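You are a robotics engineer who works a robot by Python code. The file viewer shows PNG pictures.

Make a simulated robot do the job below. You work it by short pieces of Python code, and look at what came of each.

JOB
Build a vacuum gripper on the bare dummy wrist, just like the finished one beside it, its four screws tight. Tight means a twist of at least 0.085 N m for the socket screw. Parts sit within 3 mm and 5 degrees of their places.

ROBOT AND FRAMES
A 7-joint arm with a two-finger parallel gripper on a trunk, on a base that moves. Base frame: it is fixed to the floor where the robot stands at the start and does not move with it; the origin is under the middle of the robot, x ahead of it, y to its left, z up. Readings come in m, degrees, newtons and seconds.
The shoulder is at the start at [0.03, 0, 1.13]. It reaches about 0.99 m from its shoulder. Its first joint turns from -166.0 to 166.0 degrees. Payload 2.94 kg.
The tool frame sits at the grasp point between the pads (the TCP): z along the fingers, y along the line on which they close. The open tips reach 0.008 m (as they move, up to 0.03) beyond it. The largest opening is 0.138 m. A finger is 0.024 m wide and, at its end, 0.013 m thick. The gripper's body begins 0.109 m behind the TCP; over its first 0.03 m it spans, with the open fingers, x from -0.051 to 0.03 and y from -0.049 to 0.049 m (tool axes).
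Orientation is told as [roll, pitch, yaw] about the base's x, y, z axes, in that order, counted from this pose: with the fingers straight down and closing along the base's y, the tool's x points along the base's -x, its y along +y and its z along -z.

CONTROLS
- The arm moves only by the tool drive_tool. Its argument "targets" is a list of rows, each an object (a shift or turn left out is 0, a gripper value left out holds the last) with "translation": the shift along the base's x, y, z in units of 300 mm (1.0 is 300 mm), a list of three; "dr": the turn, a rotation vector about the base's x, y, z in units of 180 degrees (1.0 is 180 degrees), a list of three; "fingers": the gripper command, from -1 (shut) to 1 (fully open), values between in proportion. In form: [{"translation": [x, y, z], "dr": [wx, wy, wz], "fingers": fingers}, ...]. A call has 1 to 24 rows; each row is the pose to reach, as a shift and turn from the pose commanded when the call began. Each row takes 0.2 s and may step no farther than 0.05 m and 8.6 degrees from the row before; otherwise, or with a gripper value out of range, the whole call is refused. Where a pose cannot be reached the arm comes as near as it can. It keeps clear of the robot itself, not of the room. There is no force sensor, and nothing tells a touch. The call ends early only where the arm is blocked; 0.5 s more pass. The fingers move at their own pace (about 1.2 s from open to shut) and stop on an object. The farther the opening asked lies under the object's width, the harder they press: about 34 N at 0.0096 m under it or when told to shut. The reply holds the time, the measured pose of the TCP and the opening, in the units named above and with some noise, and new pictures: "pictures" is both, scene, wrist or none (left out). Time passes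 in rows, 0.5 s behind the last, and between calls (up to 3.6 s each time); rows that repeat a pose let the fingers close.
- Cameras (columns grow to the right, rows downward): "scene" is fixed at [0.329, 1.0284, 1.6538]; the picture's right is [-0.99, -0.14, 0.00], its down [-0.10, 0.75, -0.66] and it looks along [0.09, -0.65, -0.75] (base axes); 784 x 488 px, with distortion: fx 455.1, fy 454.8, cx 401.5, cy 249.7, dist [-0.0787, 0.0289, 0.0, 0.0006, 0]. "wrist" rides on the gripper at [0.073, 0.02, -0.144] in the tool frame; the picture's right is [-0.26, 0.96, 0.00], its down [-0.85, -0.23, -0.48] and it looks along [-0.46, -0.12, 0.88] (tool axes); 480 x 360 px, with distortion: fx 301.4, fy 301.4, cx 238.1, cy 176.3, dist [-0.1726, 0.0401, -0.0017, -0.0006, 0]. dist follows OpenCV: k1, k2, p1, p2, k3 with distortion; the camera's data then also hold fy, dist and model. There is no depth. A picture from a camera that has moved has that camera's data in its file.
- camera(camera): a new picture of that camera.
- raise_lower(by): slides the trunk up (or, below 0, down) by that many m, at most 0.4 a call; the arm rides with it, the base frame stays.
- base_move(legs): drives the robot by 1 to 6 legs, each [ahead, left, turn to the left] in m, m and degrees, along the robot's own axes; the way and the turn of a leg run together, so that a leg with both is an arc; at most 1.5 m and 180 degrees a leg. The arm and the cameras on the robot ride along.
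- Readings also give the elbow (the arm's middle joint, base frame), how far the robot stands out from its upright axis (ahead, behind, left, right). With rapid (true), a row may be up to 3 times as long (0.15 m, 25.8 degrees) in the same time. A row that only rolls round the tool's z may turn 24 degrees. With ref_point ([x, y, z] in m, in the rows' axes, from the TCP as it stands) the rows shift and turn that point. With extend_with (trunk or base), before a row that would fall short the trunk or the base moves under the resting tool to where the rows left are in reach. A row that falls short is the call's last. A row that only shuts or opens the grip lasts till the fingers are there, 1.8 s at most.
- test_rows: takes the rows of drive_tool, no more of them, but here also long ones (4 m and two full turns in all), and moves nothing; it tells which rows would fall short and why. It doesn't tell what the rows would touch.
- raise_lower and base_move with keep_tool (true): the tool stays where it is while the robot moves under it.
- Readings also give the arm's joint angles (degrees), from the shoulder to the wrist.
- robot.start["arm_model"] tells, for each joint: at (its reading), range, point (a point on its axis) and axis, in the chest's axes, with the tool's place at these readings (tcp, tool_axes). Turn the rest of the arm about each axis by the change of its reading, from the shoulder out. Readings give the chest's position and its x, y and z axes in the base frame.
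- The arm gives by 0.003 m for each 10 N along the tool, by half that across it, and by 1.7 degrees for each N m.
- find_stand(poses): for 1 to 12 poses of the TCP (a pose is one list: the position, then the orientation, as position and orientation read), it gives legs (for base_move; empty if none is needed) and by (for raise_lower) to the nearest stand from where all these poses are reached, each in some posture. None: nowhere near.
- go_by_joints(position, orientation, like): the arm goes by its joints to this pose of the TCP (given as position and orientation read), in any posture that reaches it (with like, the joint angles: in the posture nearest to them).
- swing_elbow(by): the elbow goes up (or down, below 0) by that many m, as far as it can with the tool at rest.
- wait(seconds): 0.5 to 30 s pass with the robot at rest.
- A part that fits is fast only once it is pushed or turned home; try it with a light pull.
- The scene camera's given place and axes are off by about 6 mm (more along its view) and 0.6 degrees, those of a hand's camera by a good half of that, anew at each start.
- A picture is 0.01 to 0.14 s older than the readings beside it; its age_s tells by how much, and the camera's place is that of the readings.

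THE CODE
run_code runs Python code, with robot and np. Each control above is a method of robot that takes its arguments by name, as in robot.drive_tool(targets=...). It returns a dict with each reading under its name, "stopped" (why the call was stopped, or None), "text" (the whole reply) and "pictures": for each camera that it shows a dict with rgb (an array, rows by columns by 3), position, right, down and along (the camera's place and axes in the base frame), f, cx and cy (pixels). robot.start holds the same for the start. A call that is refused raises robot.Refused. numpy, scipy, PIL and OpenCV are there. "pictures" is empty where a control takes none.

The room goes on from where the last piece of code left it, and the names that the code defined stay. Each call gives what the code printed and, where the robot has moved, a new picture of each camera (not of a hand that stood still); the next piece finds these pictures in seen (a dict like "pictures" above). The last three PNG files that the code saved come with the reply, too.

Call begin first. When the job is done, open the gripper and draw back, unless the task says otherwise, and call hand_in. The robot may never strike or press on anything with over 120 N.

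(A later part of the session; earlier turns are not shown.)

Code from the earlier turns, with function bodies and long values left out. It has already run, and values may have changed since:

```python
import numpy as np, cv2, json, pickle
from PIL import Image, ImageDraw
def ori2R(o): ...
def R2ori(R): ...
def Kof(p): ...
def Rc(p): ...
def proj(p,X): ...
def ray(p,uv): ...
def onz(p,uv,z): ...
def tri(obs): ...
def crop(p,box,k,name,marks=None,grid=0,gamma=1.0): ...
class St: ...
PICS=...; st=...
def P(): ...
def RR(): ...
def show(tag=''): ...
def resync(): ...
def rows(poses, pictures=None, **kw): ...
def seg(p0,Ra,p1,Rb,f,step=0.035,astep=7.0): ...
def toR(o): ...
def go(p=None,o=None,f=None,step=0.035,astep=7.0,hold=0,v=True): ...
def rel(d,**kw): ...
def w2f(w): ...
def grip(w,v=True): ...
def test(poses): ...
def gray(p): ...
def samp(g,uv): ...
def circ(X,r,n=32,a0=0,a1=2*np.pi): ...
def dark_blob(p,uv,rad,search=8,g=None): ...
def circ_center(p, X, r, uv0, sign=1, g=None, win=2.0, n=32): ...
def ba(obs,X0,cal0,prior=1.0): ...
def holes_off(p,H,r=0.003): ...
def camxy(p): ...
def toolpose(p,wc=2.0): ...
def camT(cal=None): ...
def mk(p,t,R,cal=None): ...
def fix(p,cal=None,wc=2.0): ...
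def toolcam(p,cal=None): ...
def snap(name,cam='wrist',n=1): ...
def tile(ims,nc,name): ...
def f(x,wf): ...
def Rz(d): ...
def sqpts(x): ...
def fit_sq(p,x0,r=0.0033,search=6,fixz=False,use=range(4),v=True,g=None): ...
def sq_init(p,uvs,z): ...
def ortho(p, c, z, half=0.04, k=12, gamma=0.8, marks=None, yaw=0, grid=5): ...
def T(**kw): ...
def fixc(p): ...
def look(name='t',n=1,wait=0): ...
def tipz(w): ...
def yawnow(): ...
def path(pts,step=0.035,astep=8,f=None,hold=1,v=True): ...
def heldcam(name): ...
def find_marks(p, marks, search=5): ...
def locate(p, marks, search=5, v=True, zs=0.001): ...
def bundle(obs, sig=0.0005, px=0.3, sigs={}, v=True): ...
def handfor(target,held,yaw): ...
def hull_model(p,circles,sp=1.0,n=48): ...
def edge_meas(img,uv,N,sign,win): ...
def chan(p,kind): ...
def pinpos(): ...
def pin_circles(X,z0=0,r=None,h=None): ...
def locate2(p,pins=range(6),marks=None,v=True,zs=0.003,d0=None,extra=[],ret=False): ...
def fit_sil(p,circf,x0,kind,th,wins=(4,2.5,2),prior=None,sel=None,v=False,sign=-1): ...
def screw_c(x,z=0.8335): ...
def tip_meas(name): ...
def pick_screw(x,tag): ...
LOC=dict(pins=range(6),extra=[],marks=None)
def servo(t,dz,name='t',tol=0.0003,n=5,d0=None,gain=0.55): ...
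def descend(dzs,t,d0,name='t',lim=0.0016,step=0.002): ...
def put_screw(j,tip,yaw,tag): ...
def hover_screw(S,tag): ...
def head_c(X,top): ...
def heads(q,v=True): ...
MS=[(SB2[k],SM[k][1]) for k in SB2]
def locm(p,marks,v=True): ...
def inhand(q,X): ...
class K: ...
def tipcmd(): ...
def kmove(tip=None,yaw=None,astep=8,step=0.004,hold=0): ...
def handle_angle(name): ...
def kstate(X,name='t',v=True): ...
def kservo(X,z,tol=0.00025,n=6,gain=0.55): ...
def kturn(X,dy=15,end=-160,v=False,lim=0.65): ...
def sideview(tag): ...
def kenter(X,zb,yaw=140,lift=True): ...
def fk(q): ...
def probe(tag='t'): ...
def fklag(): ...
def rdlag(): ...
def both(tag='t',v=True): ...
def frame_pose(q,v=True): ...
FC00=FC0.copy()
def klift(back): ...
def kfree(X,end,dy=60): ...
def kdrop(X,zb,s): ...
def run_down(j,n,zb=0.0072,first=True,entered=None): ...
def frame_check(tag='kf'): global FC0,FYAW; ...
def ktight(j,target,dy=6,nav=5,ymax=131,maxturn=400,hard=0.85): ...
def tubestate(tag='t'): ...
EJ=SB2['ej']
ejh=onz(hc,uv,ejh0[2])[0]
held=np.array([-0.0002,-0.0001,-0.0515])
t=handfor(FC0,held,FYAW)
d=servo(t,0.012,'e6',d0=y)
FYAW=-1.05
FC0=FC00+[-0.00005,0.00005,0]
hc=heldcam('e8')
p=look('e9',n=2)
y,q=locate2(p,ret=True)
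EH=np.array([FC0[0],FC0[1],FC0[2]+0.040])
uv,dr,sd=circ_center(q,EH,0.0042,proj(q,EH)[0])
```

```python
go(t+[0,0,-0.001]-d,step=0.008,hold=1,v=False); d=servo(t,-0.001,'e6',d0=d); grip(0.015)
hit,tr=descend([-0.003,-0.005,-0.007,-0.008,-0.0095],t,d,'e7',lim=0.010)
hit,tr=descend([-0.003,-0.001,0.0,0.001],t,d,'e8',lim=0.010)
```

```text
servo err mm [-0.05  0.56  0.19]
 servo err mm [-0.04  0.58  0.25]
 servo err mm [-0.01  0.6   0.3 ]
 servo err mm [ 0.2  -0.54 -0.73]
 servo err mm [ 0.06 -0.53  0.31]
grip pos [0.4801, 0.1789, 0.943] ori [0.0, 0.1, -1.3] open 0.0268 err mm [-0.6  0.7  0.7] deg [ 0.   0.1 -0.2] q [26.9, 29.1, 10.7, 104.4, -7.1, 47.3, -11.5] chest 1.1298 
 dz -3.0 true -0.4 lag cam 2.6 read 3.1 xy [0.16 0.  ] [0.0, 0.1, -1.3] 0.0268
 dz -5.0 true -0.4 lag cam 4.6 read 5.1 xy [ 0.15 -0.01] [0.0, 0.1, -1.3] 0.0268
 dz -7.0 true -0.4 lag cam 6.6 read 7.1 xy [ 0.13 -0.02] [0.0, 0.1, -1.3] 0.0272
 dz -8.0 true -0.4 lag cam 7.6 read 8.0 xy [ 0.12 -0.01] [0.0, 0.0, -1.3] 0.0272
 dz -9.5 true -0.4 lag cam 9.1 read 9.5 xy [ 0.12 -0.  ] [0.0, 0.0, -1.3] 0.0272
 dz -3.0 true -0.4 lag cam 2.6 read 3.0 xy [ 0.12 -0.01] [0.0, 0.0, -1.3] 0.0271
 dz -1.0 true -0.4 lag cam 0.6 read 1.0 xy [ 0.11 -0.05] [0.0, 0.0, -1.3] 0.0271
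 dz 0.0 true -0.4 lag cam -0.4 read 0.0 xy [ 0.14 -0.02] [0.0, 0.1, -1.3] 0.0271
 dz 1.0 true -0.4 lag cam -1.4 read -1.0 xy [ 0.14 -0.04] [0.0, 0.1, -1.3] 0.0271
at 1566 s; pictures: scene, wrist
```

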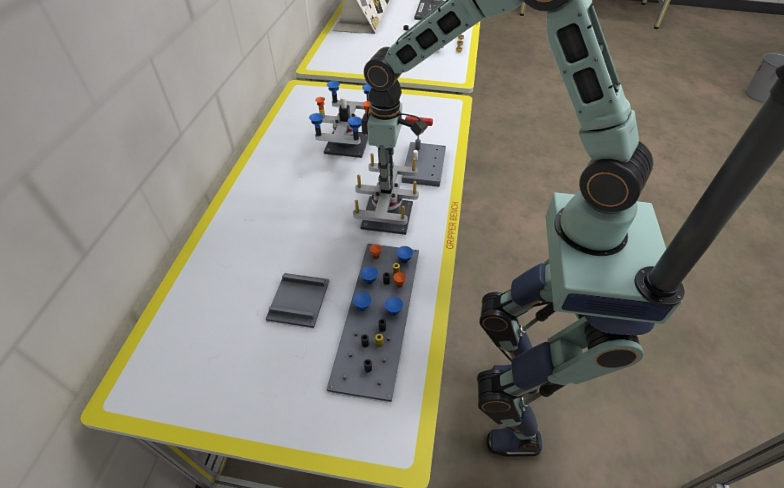

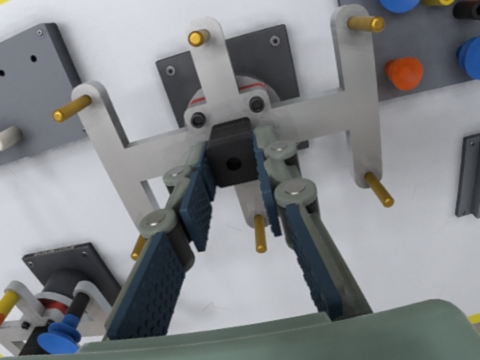

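```python
hit,tr=descend([0.002],t,d,'e8',lim=0.010)
if tr[2]-t[2]<0.0002:
    hit,tr=descend([-0.0005],t,d,'e8',lim=0.010)
    grip(0.04,v=False); rel([0,0,0.035],step=0.008,hold=1)
    p=look('e9',n=2); y,q=locate2(p,ret=True)
    uv,dr,sd=circ_center(q,EH,0.0042,proj(q,EH)[0]); print(((onz(q,uv,EH[2])[0]-EH)*1000).round(2),dr,sd)
```

```text
dz 2.0 true -0.4 lag cam -2.4 read -2.0 xy [ 0.15 -0.03] [0.0, 0.1, -1.3] 0.0271
 dz -0.5 true -0.4 lag cam 0.1 read 0.5 xy [ 0.16 -0.02] [0.0, 0.1, -1.3] 0.0271
go pos [0.4806, 0.1778, 0.978] ori [0.0, 0.1, -1.3] open 0.0399 err mm [-0.1 -0.4  0.5] deg [ 0.   0.1 -0.2] q [27.2, 25.8, 11.0, 103.0, -6.1, 51.8, -12.2] chest 1.1293 
loc2 bolts 4 sil 5 d mm [-0.43  0.47 -0.69] deg [-0.01 -0.08 -0.11] medres 0.22
[-0.33 -0.04  0.  ] 0.02898173365646493 0.06988332995651897
at 1569 s; pictures: scene, wrist
```

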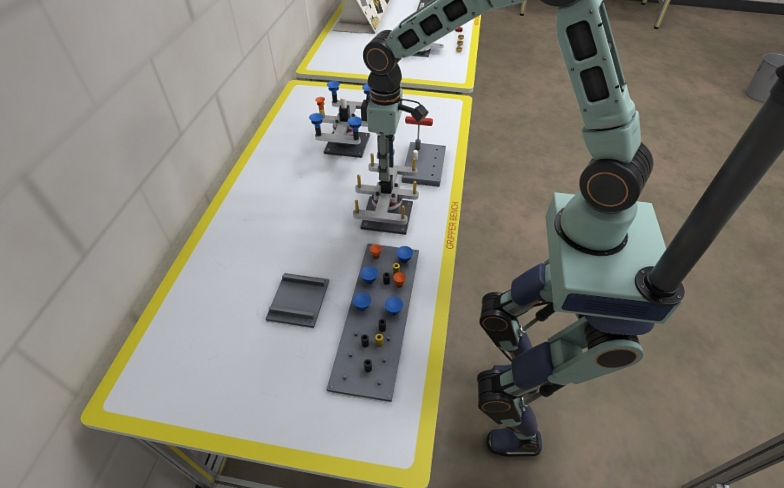

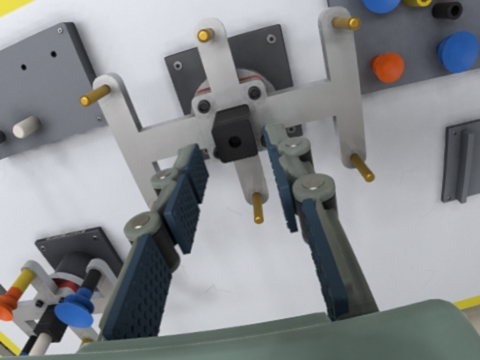

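```python
SIL=np.array([0.4332,-0.0458,0.8491])
path([([0.48,0.178,1.01],None),([0.44,0.0,1.01],-91)],f=w2f(0.034),v=False)
go([SIL[0],SIL[1],0.96],step=0.02,v=False)
go([SIL[0],SIL[1],0.893],step=0.012,hold=1); p=look('sl0',n=2); y,q=locm(p,MS[:4])
def sil_c(x): return [(np.array([x[0],x[1],x[3]]),x[2]-0.001),(np.array([x[0],x[1],x[3]-0.001]),x[2]),(np.array([x[0],x[1],0.8191]),x[2])]
x=fit_sil(q,sil_c,[*SIL[:2],0.008,SIL[2]],'light',3,v=True)
for n in ['e0','k1','s4b','st3']:
    _,qq=locm(fixc(n),MS,v=False) if n!='st3' else (0,fix(n)); 
    if n!='e0': fit_sil(qq,sil_c,[*SIL[:2],0.008,SIL[2]],'light',3,v=True)
crop(q,(195,100,275,180),12,'a.png',marks=proj(q,hull_model(q,sil_c(x),2)[0]))
```

```text
go pos [0.4336, -0.0445, 0.8913] ori [0.1, -0.2, -91.1] open 0.0339 err mm [ 0.4  1.3 -1.7] deg [-0.2 -0.1 -0.1] q [35.4, 43.2, -10.4, 88.7, 9.5, 48.8, 41.6] chest 1.1294 
locm 2 [-0.07  0.79 -0.85] [ 0.01 -0.01 -0.01] res 0.01
sil n 92 of 94 res 0.18 [433.56 -46.83   8.08 845.51]
sil n 80 of 80 res 0.22 [434.13 -45.58   7.76 846.68]
sil n 94 of 94 res 0.15 [434.18 -45.57   7.78 846.88]
sil n 79 of 81 res 0.10 [434.98 -48.55   8.17 843.75]
at 1575 s; pictures: scene, wrist, a.png
```

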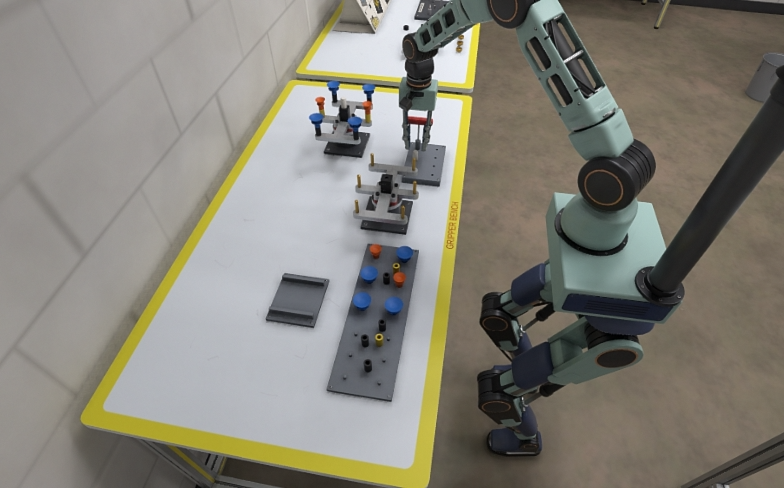

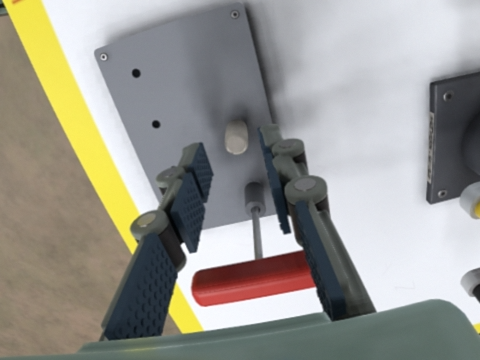

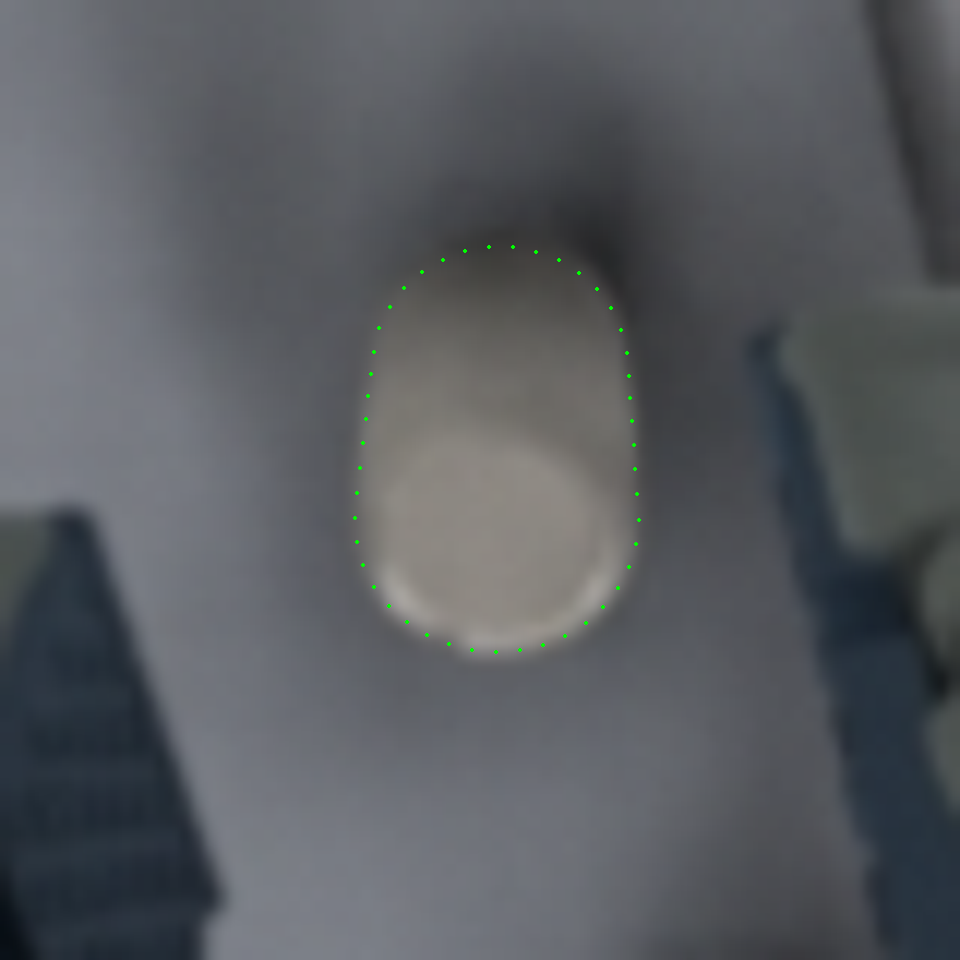

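```python
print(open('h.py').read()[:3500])
import inspect
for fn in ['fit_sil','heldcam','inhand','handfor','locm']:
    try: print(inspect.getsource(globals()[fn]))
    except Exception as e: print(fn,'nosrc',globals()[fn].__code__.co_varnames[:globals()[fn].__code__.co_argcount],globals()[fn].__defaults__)
p=look('sl1',n=2); s=snap('sl1s','scene')
tile([Image.fromarray(PICS[n]['rgb']).resize((720,540),Image.BICUBIC) for n in ['fin1','fin2','fin3','fin4']],2,'a.png')
Image.fromarray(p['rgb']).resize((960,720),Image.BICUBIC).save('b.png')
Image.fromarray(s['rgb']).resize((1568,976),Image.BICUBIC).save('c.png')
```

```text
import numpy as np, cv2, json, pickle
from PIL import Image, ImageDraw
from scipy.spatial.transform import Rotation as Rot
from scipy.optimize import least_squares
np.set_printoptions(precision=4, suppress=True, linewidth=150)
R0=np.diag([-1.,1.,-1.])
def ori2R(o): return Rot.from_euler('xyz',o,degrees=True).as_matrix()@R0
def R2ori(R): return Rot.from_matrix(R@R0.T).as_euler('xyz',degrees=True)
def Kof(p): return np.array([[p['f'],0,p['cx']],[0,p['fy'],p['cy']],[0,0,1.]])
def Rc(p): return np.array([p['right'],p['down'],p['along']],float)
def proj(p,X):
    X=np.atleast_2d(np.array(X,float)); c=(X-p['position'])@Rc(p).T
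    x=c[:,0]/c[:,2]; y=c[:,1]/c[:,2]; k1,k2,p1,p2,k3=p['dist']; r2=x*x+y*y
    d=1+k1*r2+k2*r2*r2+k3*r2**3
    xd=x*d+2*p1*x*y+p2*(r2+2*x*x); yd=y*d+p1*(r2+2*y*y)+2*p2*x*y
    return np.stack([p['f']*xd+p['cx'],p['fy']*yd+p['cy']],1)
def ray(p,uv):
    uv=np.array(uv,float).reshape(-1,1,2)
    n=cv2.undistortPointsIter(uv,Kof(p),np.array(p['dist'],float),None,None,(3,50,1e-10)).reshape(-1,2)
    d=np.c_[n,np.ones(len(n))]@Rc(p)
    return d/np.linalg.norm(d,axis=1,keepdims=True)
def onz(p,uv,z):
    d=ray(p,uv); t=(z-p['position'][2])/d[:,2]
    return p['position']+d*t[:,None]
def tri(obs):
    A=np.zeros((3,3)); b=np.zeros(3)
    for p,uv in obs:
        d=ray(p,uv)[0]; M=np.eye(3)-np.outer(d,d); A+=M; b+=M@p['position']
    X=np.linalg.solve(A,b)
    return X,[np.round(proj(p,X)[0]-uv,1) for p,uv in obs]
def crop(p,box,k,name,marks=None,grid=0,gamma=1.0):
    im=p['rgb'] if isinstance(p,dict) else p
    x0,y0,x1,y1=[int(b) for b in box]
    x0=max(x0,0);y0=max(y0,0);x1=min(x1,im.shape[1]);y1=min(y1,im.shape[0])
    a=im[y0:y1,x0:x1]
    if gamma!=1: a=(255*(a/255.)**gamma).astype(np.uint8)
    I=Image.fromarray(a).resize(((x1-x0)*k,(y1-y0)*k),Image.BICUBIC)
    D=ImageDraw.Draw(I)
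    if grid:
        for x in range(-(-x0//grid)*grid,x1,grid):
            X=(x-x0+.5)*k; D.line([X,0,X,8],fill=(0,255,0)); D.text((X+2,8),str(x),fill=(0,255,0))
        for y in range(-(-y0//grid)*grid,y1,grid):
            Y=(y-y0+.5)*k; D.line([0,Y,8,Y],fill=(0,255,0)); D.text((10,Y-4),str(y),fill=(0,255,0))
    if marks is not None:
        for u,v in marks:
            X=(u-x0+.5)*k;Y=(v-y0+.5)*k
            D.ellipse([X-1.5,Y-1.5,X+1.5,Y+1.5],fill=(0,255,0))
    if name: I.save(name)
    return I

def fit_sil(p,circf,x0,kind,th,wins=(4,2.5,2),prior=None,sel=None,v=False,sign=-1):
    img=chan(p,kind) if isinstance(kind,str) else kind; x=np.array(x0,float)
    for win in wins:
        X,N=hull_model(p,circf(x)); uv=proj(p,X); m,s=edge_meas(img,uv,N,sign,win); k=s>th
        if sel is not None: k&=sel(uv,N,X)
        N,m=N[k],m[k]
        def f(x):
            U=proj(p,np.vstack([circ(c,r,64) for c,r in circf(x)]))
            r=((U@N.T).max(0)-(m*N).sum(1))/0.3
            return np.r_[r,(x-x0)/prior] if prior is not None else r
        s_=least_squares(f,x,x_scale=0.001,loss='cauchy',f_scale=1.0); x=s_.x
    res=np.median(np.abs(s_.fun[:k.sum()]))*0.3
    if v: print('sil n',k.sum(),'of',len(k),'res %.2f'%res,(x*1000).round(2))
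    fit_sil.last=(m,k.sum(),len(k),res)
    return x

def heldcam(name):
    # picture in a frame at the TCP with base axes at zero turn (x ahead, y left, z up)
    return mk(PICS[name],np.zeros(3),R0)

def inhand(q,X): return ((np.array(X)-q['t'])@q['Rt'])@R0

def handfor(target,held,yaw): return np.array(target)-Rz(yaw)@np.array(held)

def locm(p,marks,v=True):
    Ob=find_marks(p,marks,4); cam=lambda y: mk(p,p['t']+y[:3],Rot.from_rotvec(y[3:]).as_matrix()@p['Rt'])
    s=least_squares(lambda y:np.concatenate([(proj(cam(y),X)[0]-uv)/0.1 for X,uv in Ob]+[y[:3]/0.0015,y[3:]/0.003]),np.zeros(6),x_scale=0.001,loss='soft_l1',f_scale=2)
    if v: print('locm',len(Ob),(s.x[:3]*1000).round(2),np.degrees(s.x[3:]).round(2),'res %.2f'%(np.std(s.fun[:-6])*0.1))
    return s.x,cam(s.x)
at 1575 s; pictures: a.png, b.png, c.png
```

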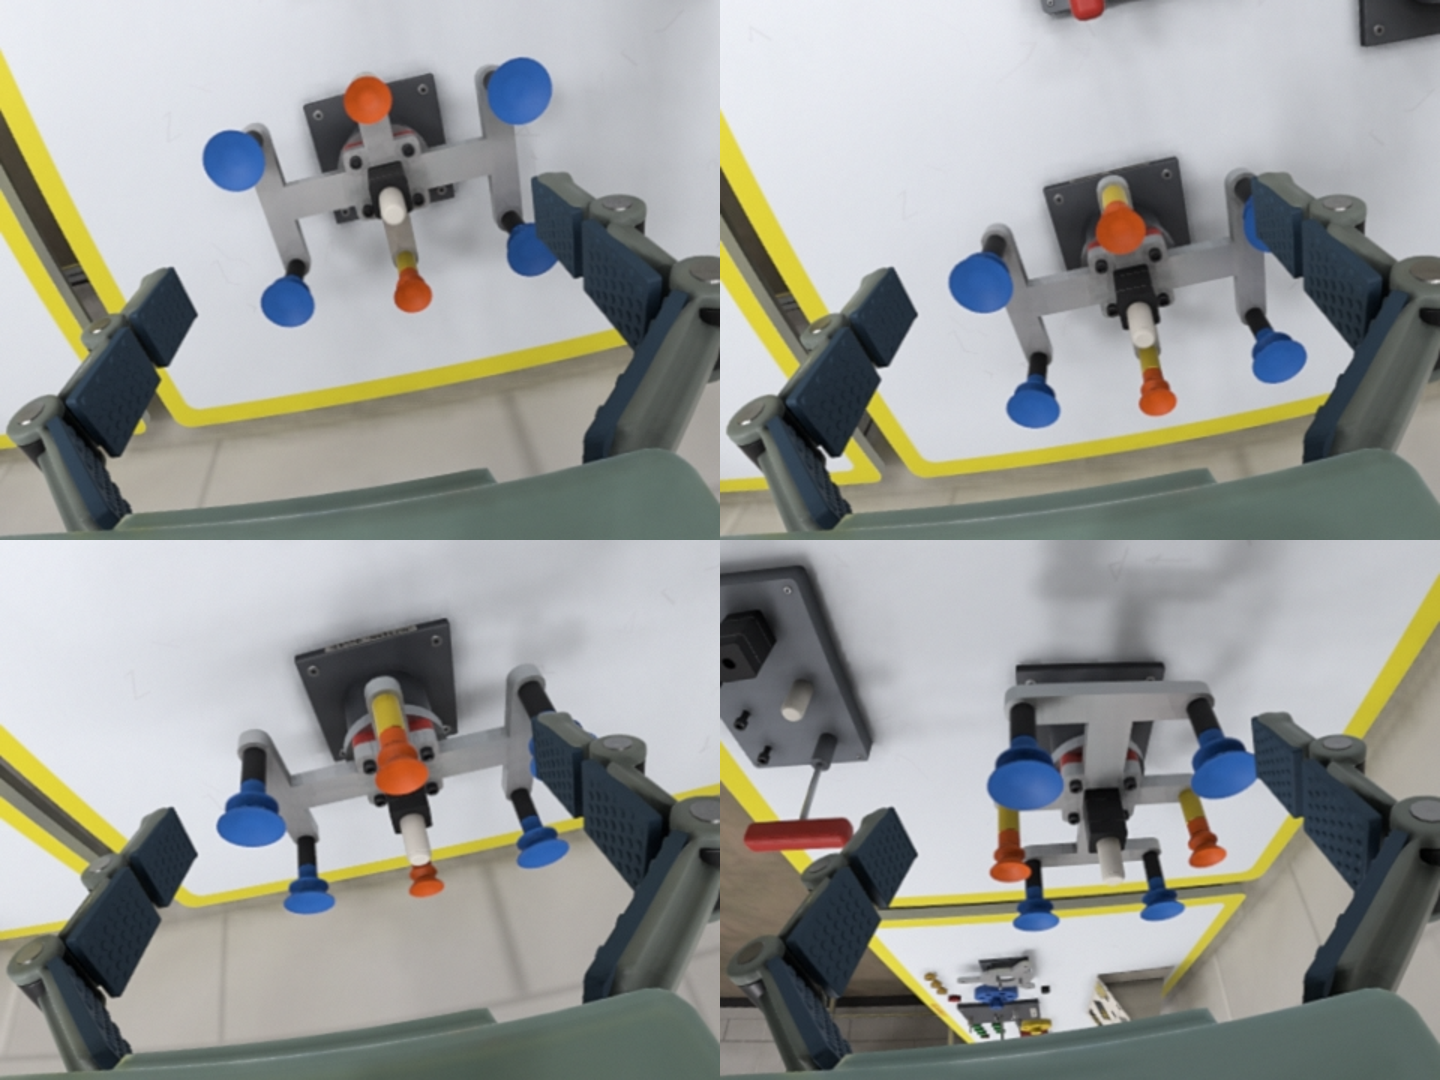

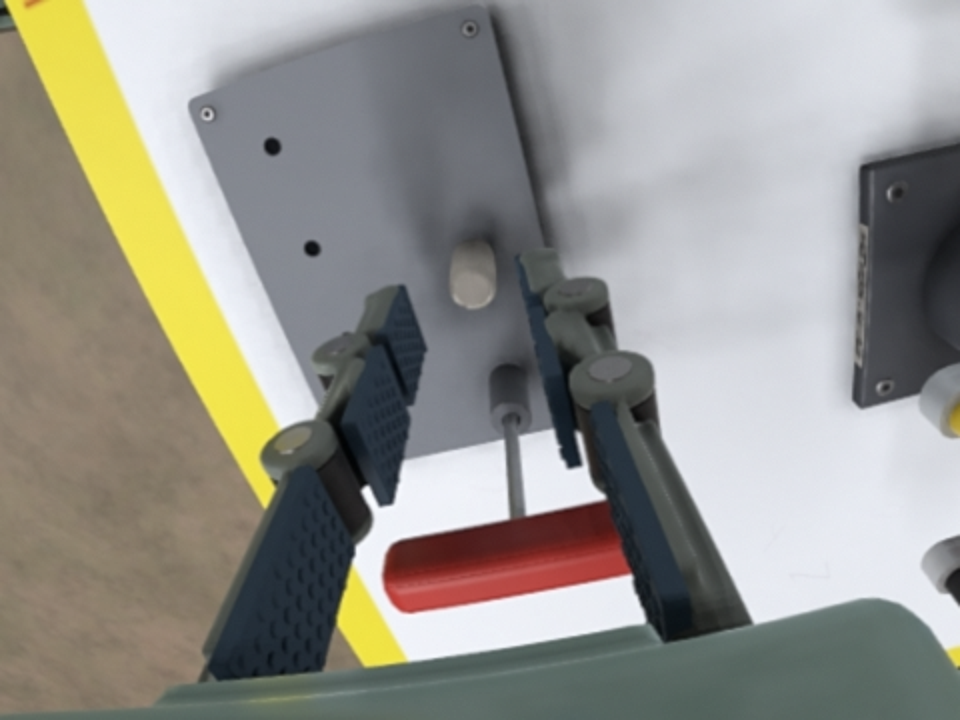

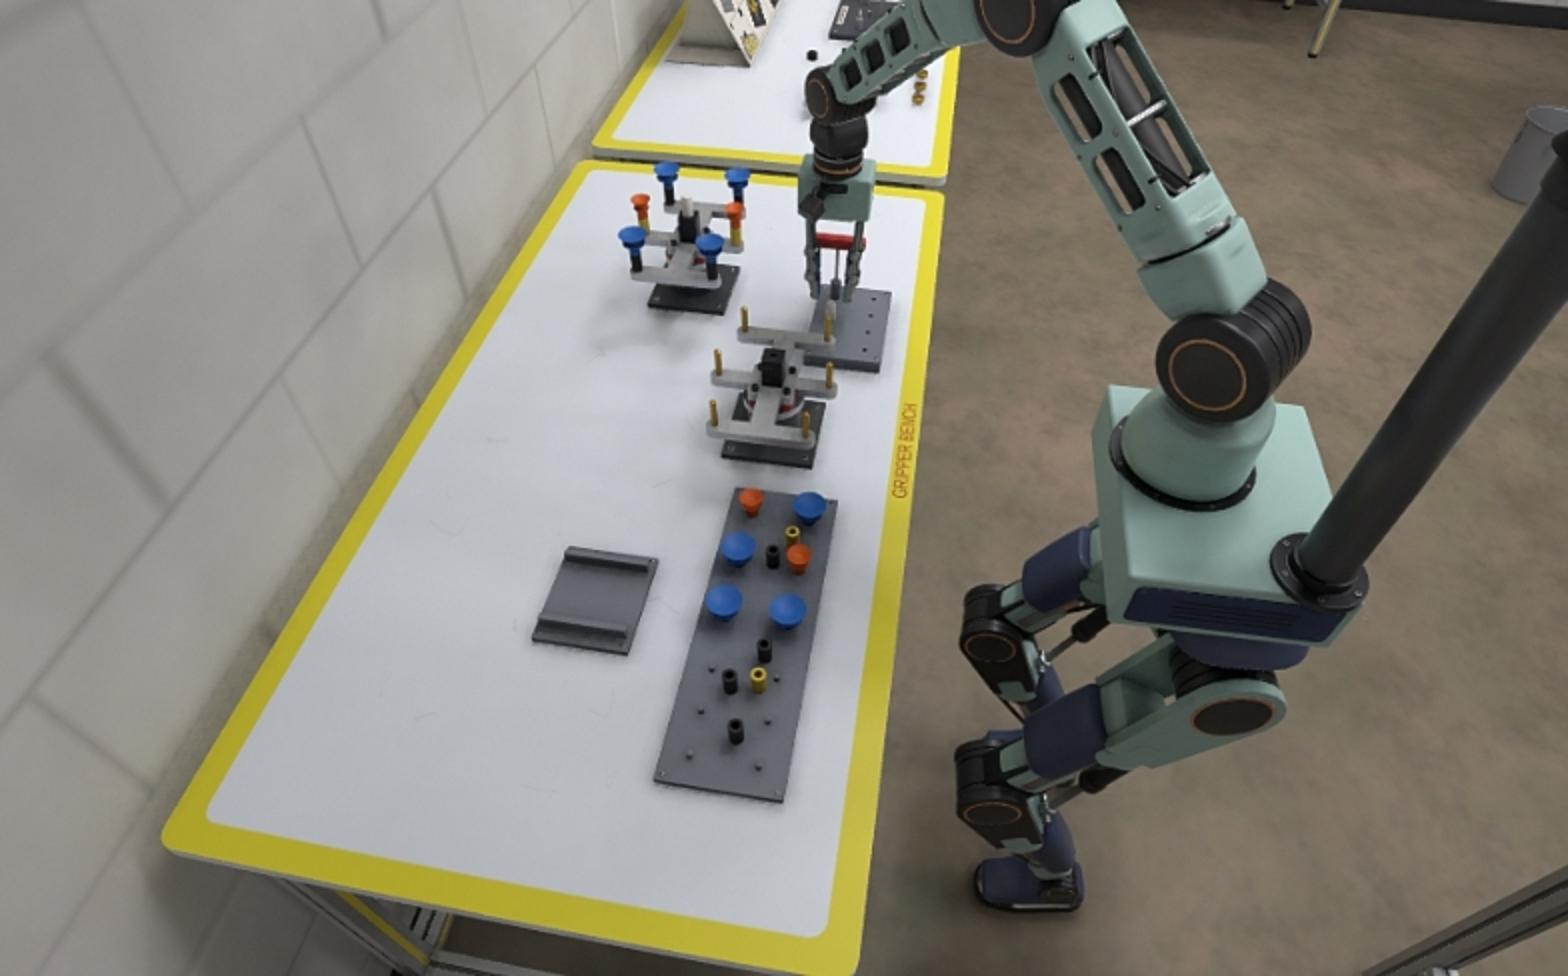

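```python
print(MS)
y,q=locm(p,MS[:4])
def silc(x): return [(np.array([x[0],x[1],0.8191]),x[3]),(np.array([x[0],x[1],x[2]]),x[3])]
X,N=hull_model(q,silc([0.4336,-0.0457,0.848,0.008]),sp=2)
crop(q,(210,105,265,170),14,'a.png',marks=np.vstack([proj(q,X),proj(q,circ([0.4336,-0.0457,0.848],0.008,24))]),grid=10)
crop(q,(210,105,265,170),14,'b.png',grid=10)
show()
```

```text
[(array([0.377 , 0.0154, 0.819 ]), 0.0031), (array([ 0.3763, -0.0246,  0.819 ]), 0.0031), (array([ 0.3755, -0.0646,  0.8191]), 0.0031), (array([ 0.3748, -0.1046,  0.8191]), 0.0031), (array([0.418 , 0.0075, 0.8591]), 0.004)]
locm 2 [-0.07  0.79 -0.86] [ 0.01 -0.01 -0.01] res 0.01
 pos [0.4336, -0.0445, 0.8913] ori [0.1, -0.2, -91.1] open 0.0339 err mm [ 0.4  1.3 -1.7] deg [-0.2 -0.1 -0.1] q [35.4, 43.2, -10.4, 88.7, 9.5, 48.8, 41.6] chest 1.1294
at 1575 s; pictures: a.png, b.png
```

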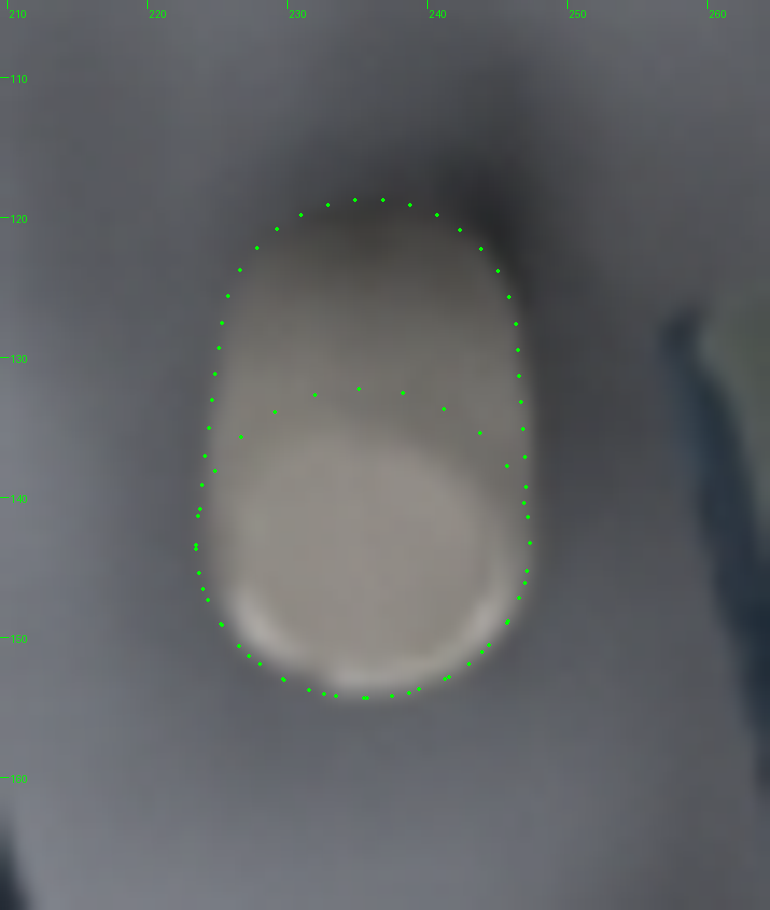

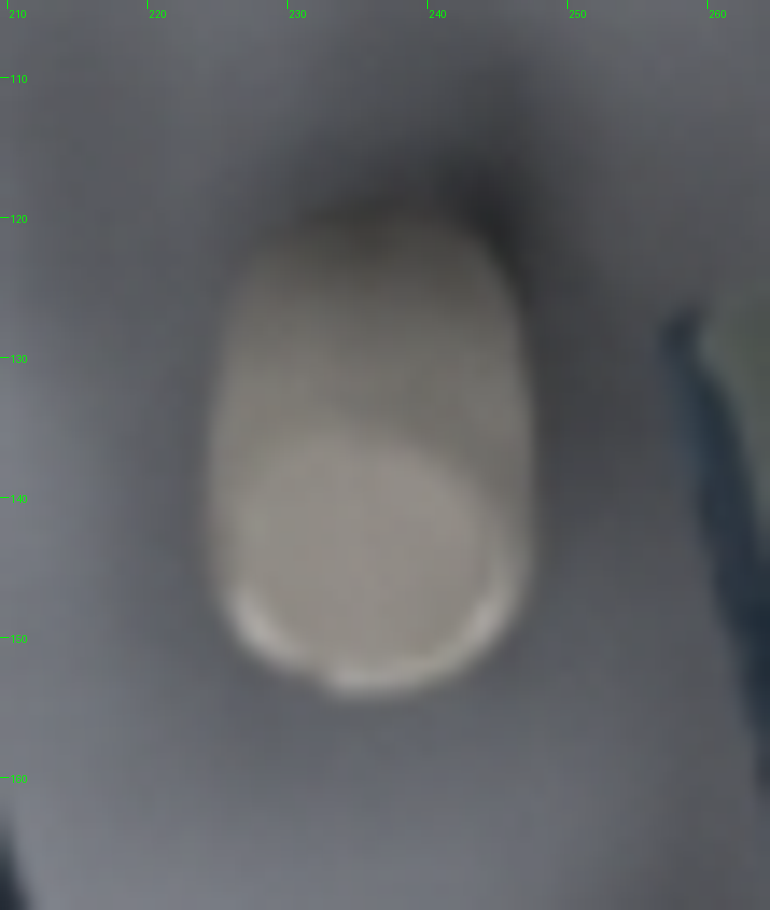

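```python
go([0.4335,-0.0462,0.8645],step=0.008)
p=look('sl2'); y,q=locm(p,MS[:4])
grip(0.02,v=False); grip(0.0); rows([(st.C,st.CR,st.f)]*2); show()
p=look('sl3'); y,q=locm(p,MS[:4]); q_sl3=q
print('silencer top in hand',inhand(q,[0.4336,-0.0457,0.849]))
tile([crop(PICS[n],(170,90,310,230),5,None,gamma=0.8) for n in ['sl2','sl3']],2,'a.png')
```

```text
go pos [0.4328, -0.0455, 0.8648] ori [0.1, -0.2, -91.1] open 0.0339 err mm [-0.7  0.7  0.3] deg [-0.2 -0.1 -0.1] q [35.7, 46.0, -10.0, 88.9, 10.1, 45.9, 41.2] chest 1.1293 
locm 2 [-0.07  0.55 -0.08] [ 0.03 -0.    0.04] res 0.01
grip pos [0.4328, -0.0454, 0.8647] ori [0.1, -0.2, -91.1] open 0.0161 err mm [-0.7  0.8  0.2] deg [-0.2 -0.1 -0.1] q [35.7, 46.0, -10.0, 88.9, 10.1, 45.8, 41.2] chest 1.1293 
 pos [0.4328, -0.0454, 0.8647] ori [0.1, -0.2, -91.1] open 0.0161 err mm [-0.7  0.8  0.2] deg [-0.2 -0.1 -0.1] q [35.7, 46.0, -10.0, 88.9, 10.1, 45.8, 41.2] chest 1.1293 
locm 3 [-0.17  0.76 -0.34] [-0.01 -0.    0.04] res 0.03
silencer top in hand [ 0.0002  0.0003 -0.0152]
at 1579 s; pictures: scene, wrist, a.png
```

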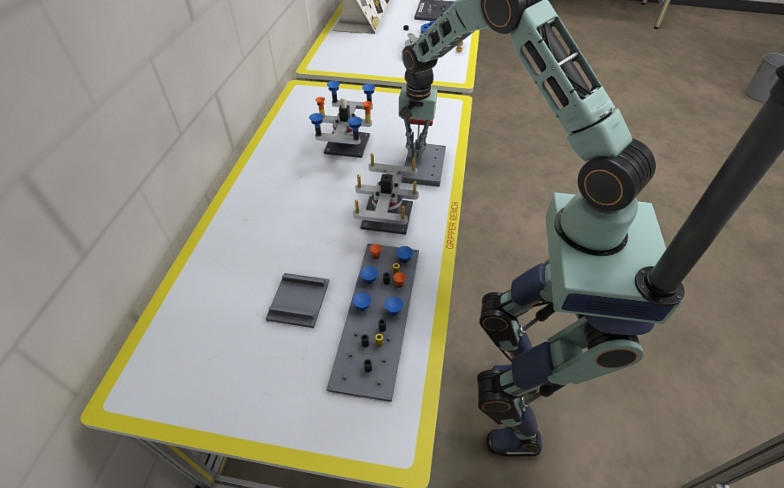

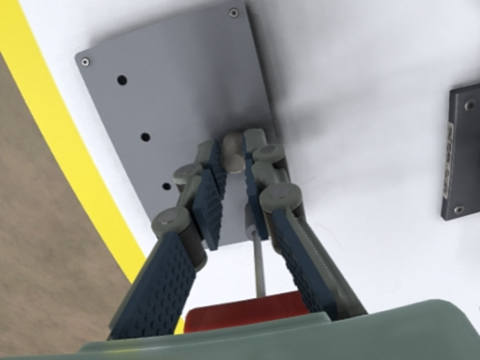

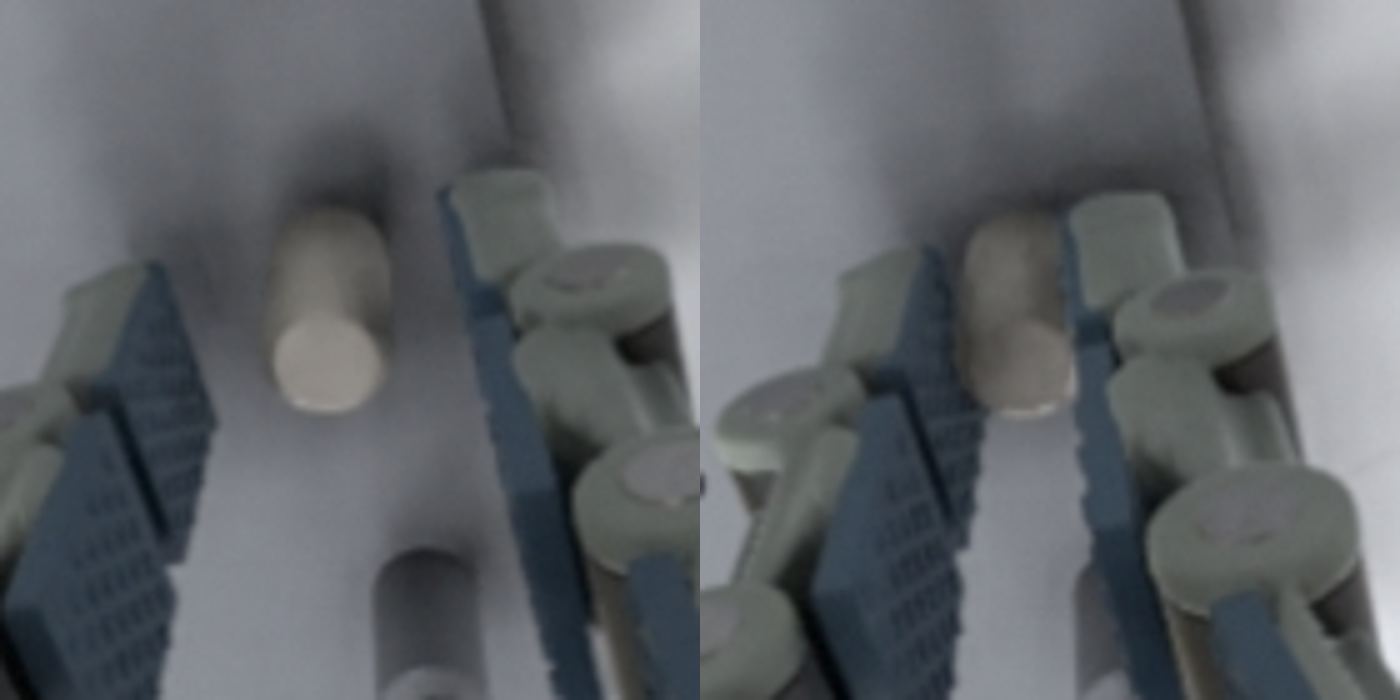

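```python
for dz in [0.004,0.006,0.010]:
    rel([0,0,dz],step=0.003)
p=look('sl4')
rel([0,0,0.04],step=0.015)
p=look('sl5',n=2); y,q=locm(p,MS[:4])
s=snap('sl5s','scene',n=3)
g=gray(q); X0=np.array([0.4336,-0.0457,0.8191]); uv=dark_blob(q,proj(q,X0)[0],4,6); 
if uv is not None:
    uv,dr,sd=circ_center(q,X0,0.0042,uv); print('hole',onz(q,uv,0.8191),dr,sd)
u=proj(s,st.C-[0,0,0.03])[0]
tile([crop(PICS['sl5'],(170,70,310,210),5,None,gamma=0.8),crop(s,(u[0]-25,u[1]-25,u[0]+25,u[1]+25),14,None)],2,'a.png')
```

```text
go pos [0.434, -0.0451, 0.8685] ori [0.1, -0.2, -91.1] open 0.0161 err mm [0.5 1.1 0. ] deg [-0.2 -0.1 -0.1] q [35.6, 45.6, -10.1, 88.9, 10.0, 46.3, 41.2] chest 1.1293 
go pos [0.4335, -0.0454, 0.8757] ori [0.1, -0.1, -91.1] open 0.0161 err mm [0.  0.8 1.2] deg [-0.1 -0.1 -0.1] q [35.5, 45.0, -10.2, 88.8, 9.9, 47.0, 41.3] chest 1.1293 
go pos [0.4334, -0.0453, 0.884] ori [0.1, -0.2, -91.1] open 0.0161 err mm [-0.1  0.9 -0.5] deg [-0.2 -0.1 -0.1] q [35.4, 44.1, -10.4, 88.7, 9.8, 48.0, 41.4] chest 1.1293 
go pos [0.4335, -0.0473, 0.9245] ori [0.1, -0.1, -91.1] open 0.0161 err mm [ 0.  -1.1 -0. ] deg [-0.1 -0.1 -0.1] q [36.0, 40.3, -9.6, 87.7, 7.8, 52.6, 42.7] chest 1.1291 
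locm 3 [-0.04  0.12  0.77] [-0.01  0.01  0.07] res 0.04
hole [[ 0.4339 -0.0456  0.8191]] 0.06339282807479561 0.05854142385442107
at 1582 s; pictures: scene, wrist, a.png
```

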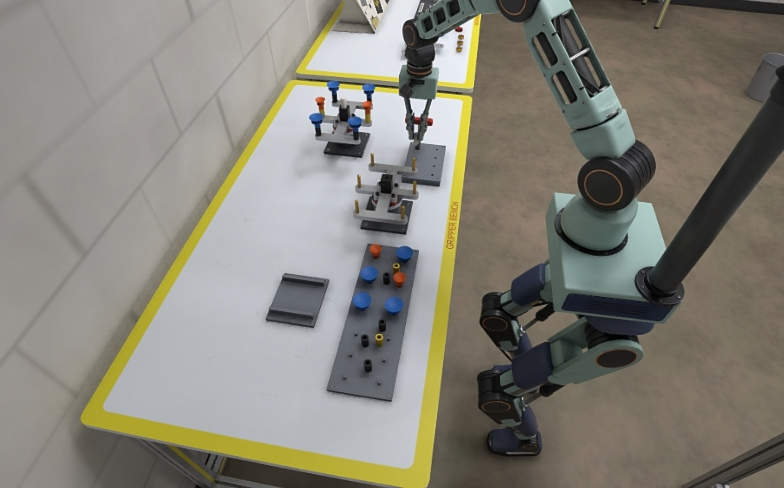

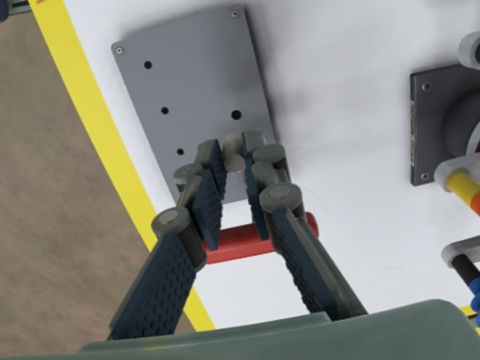

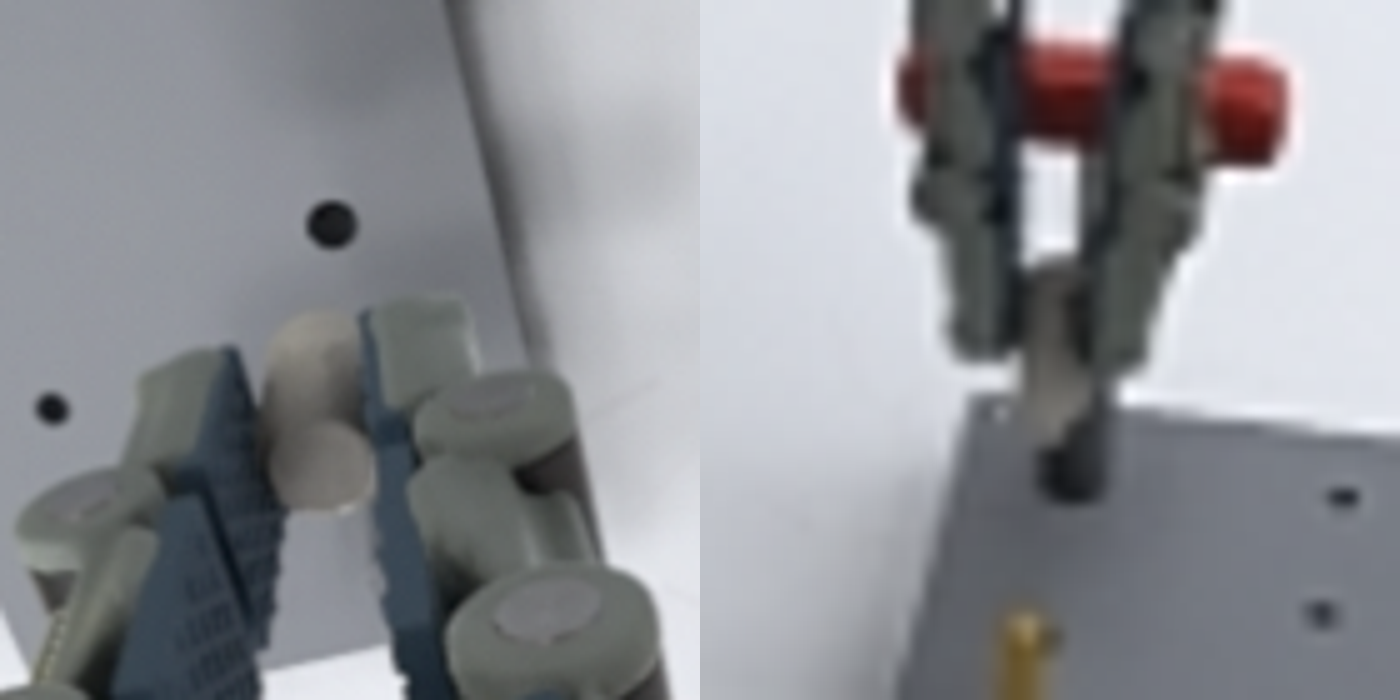

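```python
hs=inhand(q_sl3,[0.4339,-0.0456,0.8191]); print('held bottom',hs)
path([([0.4335,-0.0462,1.03],-91),([FC0[0],FC0[1],1.03],-91)],step=0.03)
go([FC0[0],FC0[1],1.022],step=0.004)
p=look('sl6',n=2); y,q=locate2(p,ret=True,**LOC)
X0=np.array([FC0[0],FC0[1],0.9314]); uv,dr,sd=circ_center(q,X0,0.0042,proj(q,X0)[0]); print('hole',onz(q,uv,0.9314),X0,dr,sd)
tile([crop(q,(190,80,290,180),7,None,gamma=0.5,marks=proj(q,circ(X0,0.0042,12))),crop(q,(190,80,290,180),7,None,gamma=0.5)],2,'a.png')
```

```text
held bottom [ 0.0001  0.0006 -0.0451]
path pos [0.4795, 0.1791, 1.0308] ori [0.0, 0.2, -91.0] open 0.0161 err mm [-0.8  0.3  0.8] deg [ 0.2 -0.  -0. ] q [12.2, 21.4, -8.0, 99.7, 3.7, 59.1, 69.4] chest 1.1291 
go pos [0.4805, 0.1791, 1.0215] ori [-0.1, 0.3, -91.0] open 0.0161 err mm [ 0.2  0.3 -0.5] deg [0.3 0.1 0. ] q [12.2, 22.0, -7.9, 100.3, 3.8, 58.1, 69.4] chest 1.1291 
loc2 bolts 4 sil 4 d mm [-0.91  1.03  0.25] deg [ 0.03 -0.11  0.01] medres 0.35
hole [[0.4802 0.1789 0.9314]] [0.4803 0.1788 0.9314] 0.03618572477751253 0.0701307315322903
at 1586 s; pictures: scene, wrist, a.png
```

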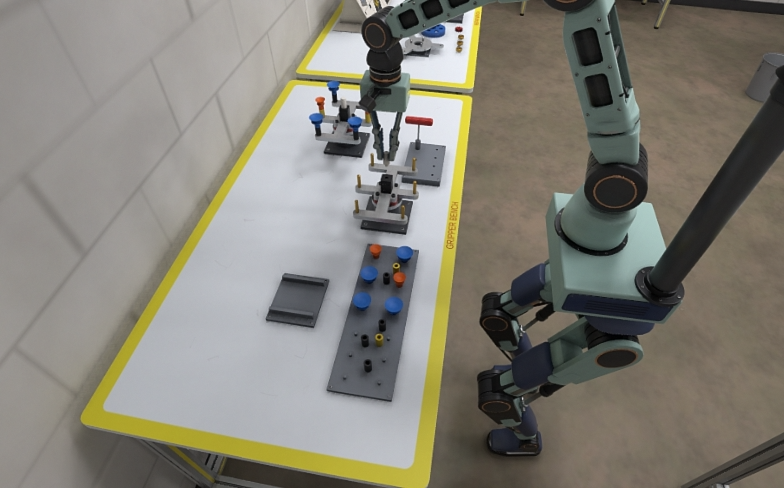

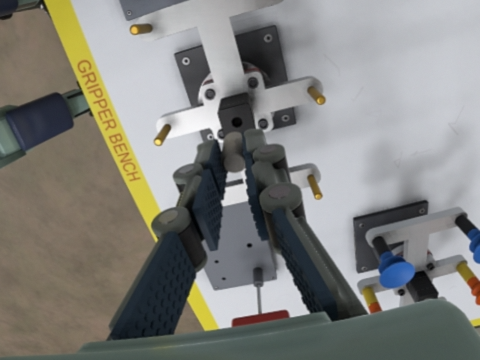

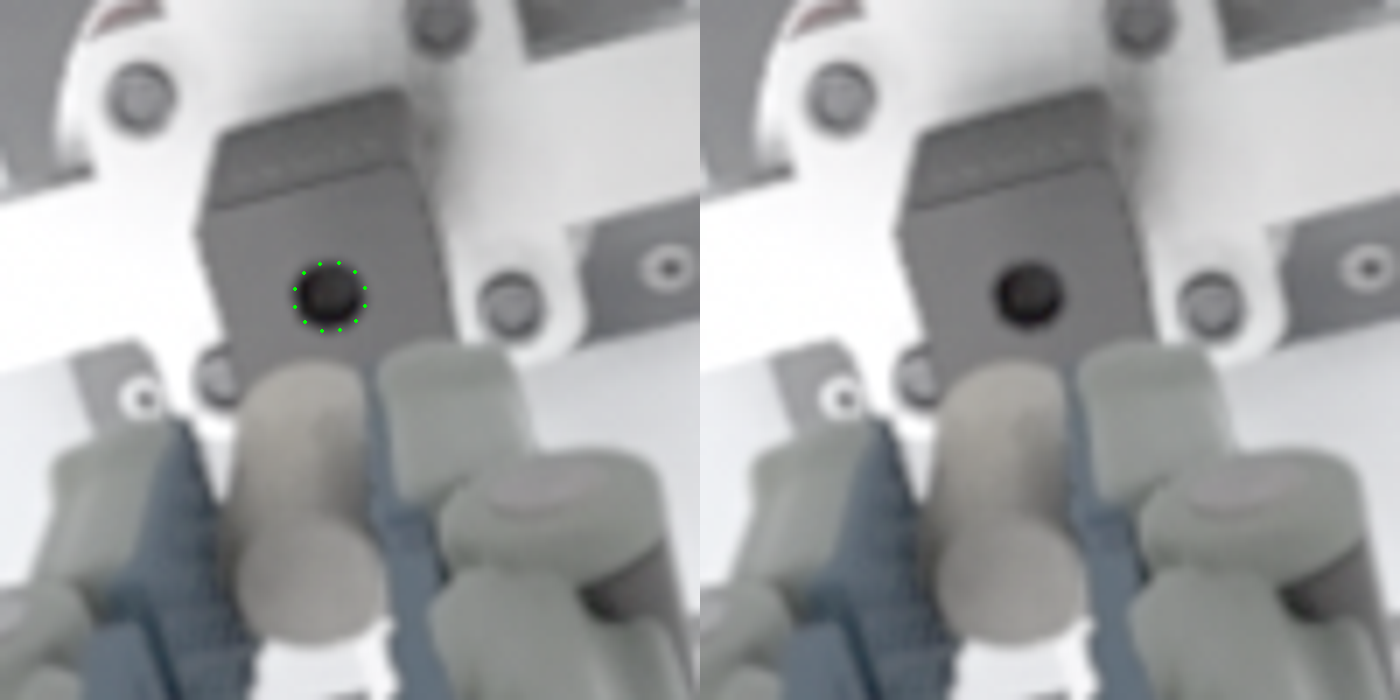

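```python
hc=heldcam('sl6')
def hsil(x): return [(np.array([x[0],x[1],-0.0451]),0.008),(np.array([x[0],x[1],-0.0165]),0.008),(np.array([x[0],x[1],-0.0151]),0.0068)]
X,N=hull_model(hc,hsil(hs),sp=2)
crop(hc,(210,120,260,180),14,'a.png',marks=np.vstack([proj(hc,X),proj(hc,circ([hs[0],hs[1],-0.0151],0.0068,20))]),gamma=0.7)
EHt=np.array([0.4802,0.1789,0.9314])
t=handfor(EHt,hs,-91); print(t)
d=servo(t,0.016,d0=y)
hit,tr=descend([0.013,0.010,0.008,0.006,0.004],t,d,lim=0.0022)
```

```text
[0.4797 0.179  0.9765]
 servo err mm [ 0.31 -0.23 -0.21]
 servo err mm [ 0.22 -0.23 -0.32]
 servo err mm [ 0.21 -0.22 -0.27]
 servo err mm [ 0.23 -0.25 -0.27]
 servo err mm [ 0.27 -0.27 -0.27]
 dz 13.0 true 13.7 lag cam 0.7 read 0.8 xy [-0.3  -0.54] [0.0, 0.2, -91.0] 0.0161
 dz 10.0 true 10.2 lag cam 0.2 read 0.5 xy [-0.07 -0.26] [-0.1, 0.3, -91.0] 0.0161
 dz 8.0 true 8.2 lag cam 0.2 read 0.7 xy [-0.26 -0.23] [-0.1, 0.2, -91.0] 0.0161
 dz 6.0 true 7.2 lag cam 1.2 read 1.8 xy [ 0.13 -0.15] [0.0, 0.2, -91.0] 0.0161
 dz 4.0 true 4.5 lag cam 0.5 read 0.9 xy [ 0.1  -0.21] [-0.1, 0.3, -91.0] 0.0161
at 1592 s; pictures: scene, wrist, a.png
```

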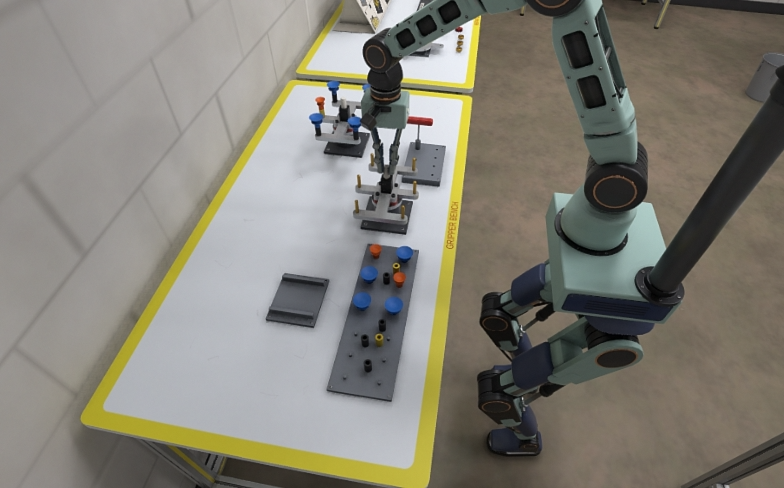

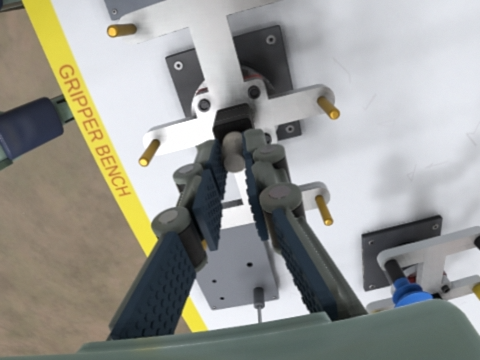

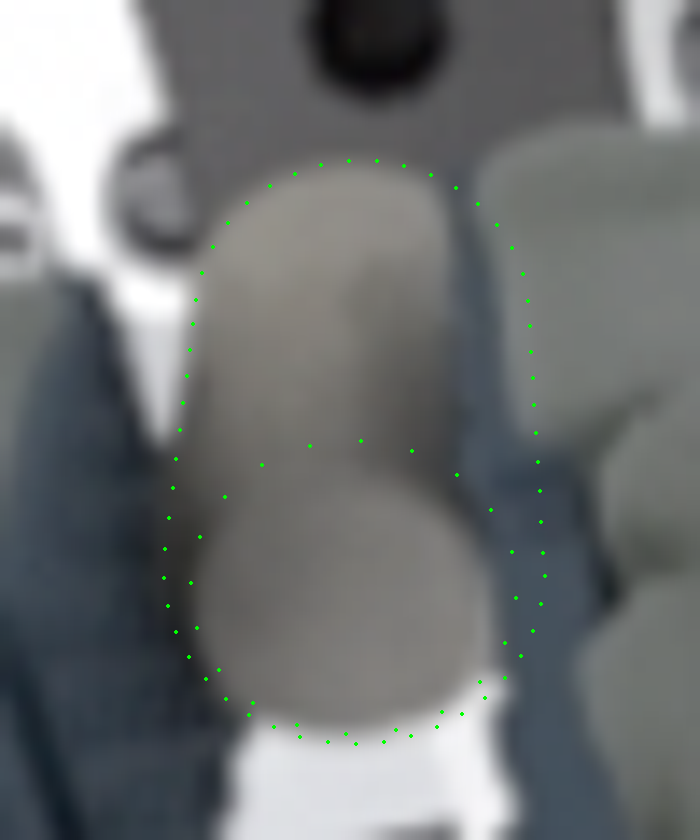

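```python
hit,tr=descend([0.002,0.0,-0.002,-0.004,-0.006,-0.008,-0.009],t,d,lim=0.0085,name='sl7')
tile([crop(PICS[n],(200,100,270,180),10,None,gamma=0.7,grid=10) for n in ['sl6','sl7']],2,'a.png')
```

```text
dz 2.0 true 2.2 lag cam 0.2 read 0.1 xy [ 0.26 -0.22] [-0.1, 0.2, -91.0] 0.0161
 dz 0.0 true 0.9 lag cam 0.9 read 0.1 xy [ 0.2  -0.43] [-0.1, 0.2, -91.0] 0.0161
 dz -2.0 true 0.1 lag cam 2.1 read 2.7 xy [-0.08  0.01] [0.1, 0.1, -91.0] 0.0161
 dz -4.0 true -0.2 lag cam 3.8 read 4.5 xy [ 0.06 -0.1 ] [0.1, 0.1, -91.0] 0.0161
 dz -6.0 true -0.1 lag cam 5.9 read 6.5 xy [ 0.14 -0.06] [0.1, 0.2, -90.9] 0.0161
 dz -8.0 true -0.2 lag cam 7.8 read 8.5 xy [ 0.07 -0.17] [0.3, 0.2, -90.9] 0.0161
 dz -9.0 true -0.2 lag cam 8.8 read 9.5 xy [ 0.2  -0.08] [0.2, 0.2, -91.0] 0.0161
at 1595 s; pictures: scene, wrist, a.png
```

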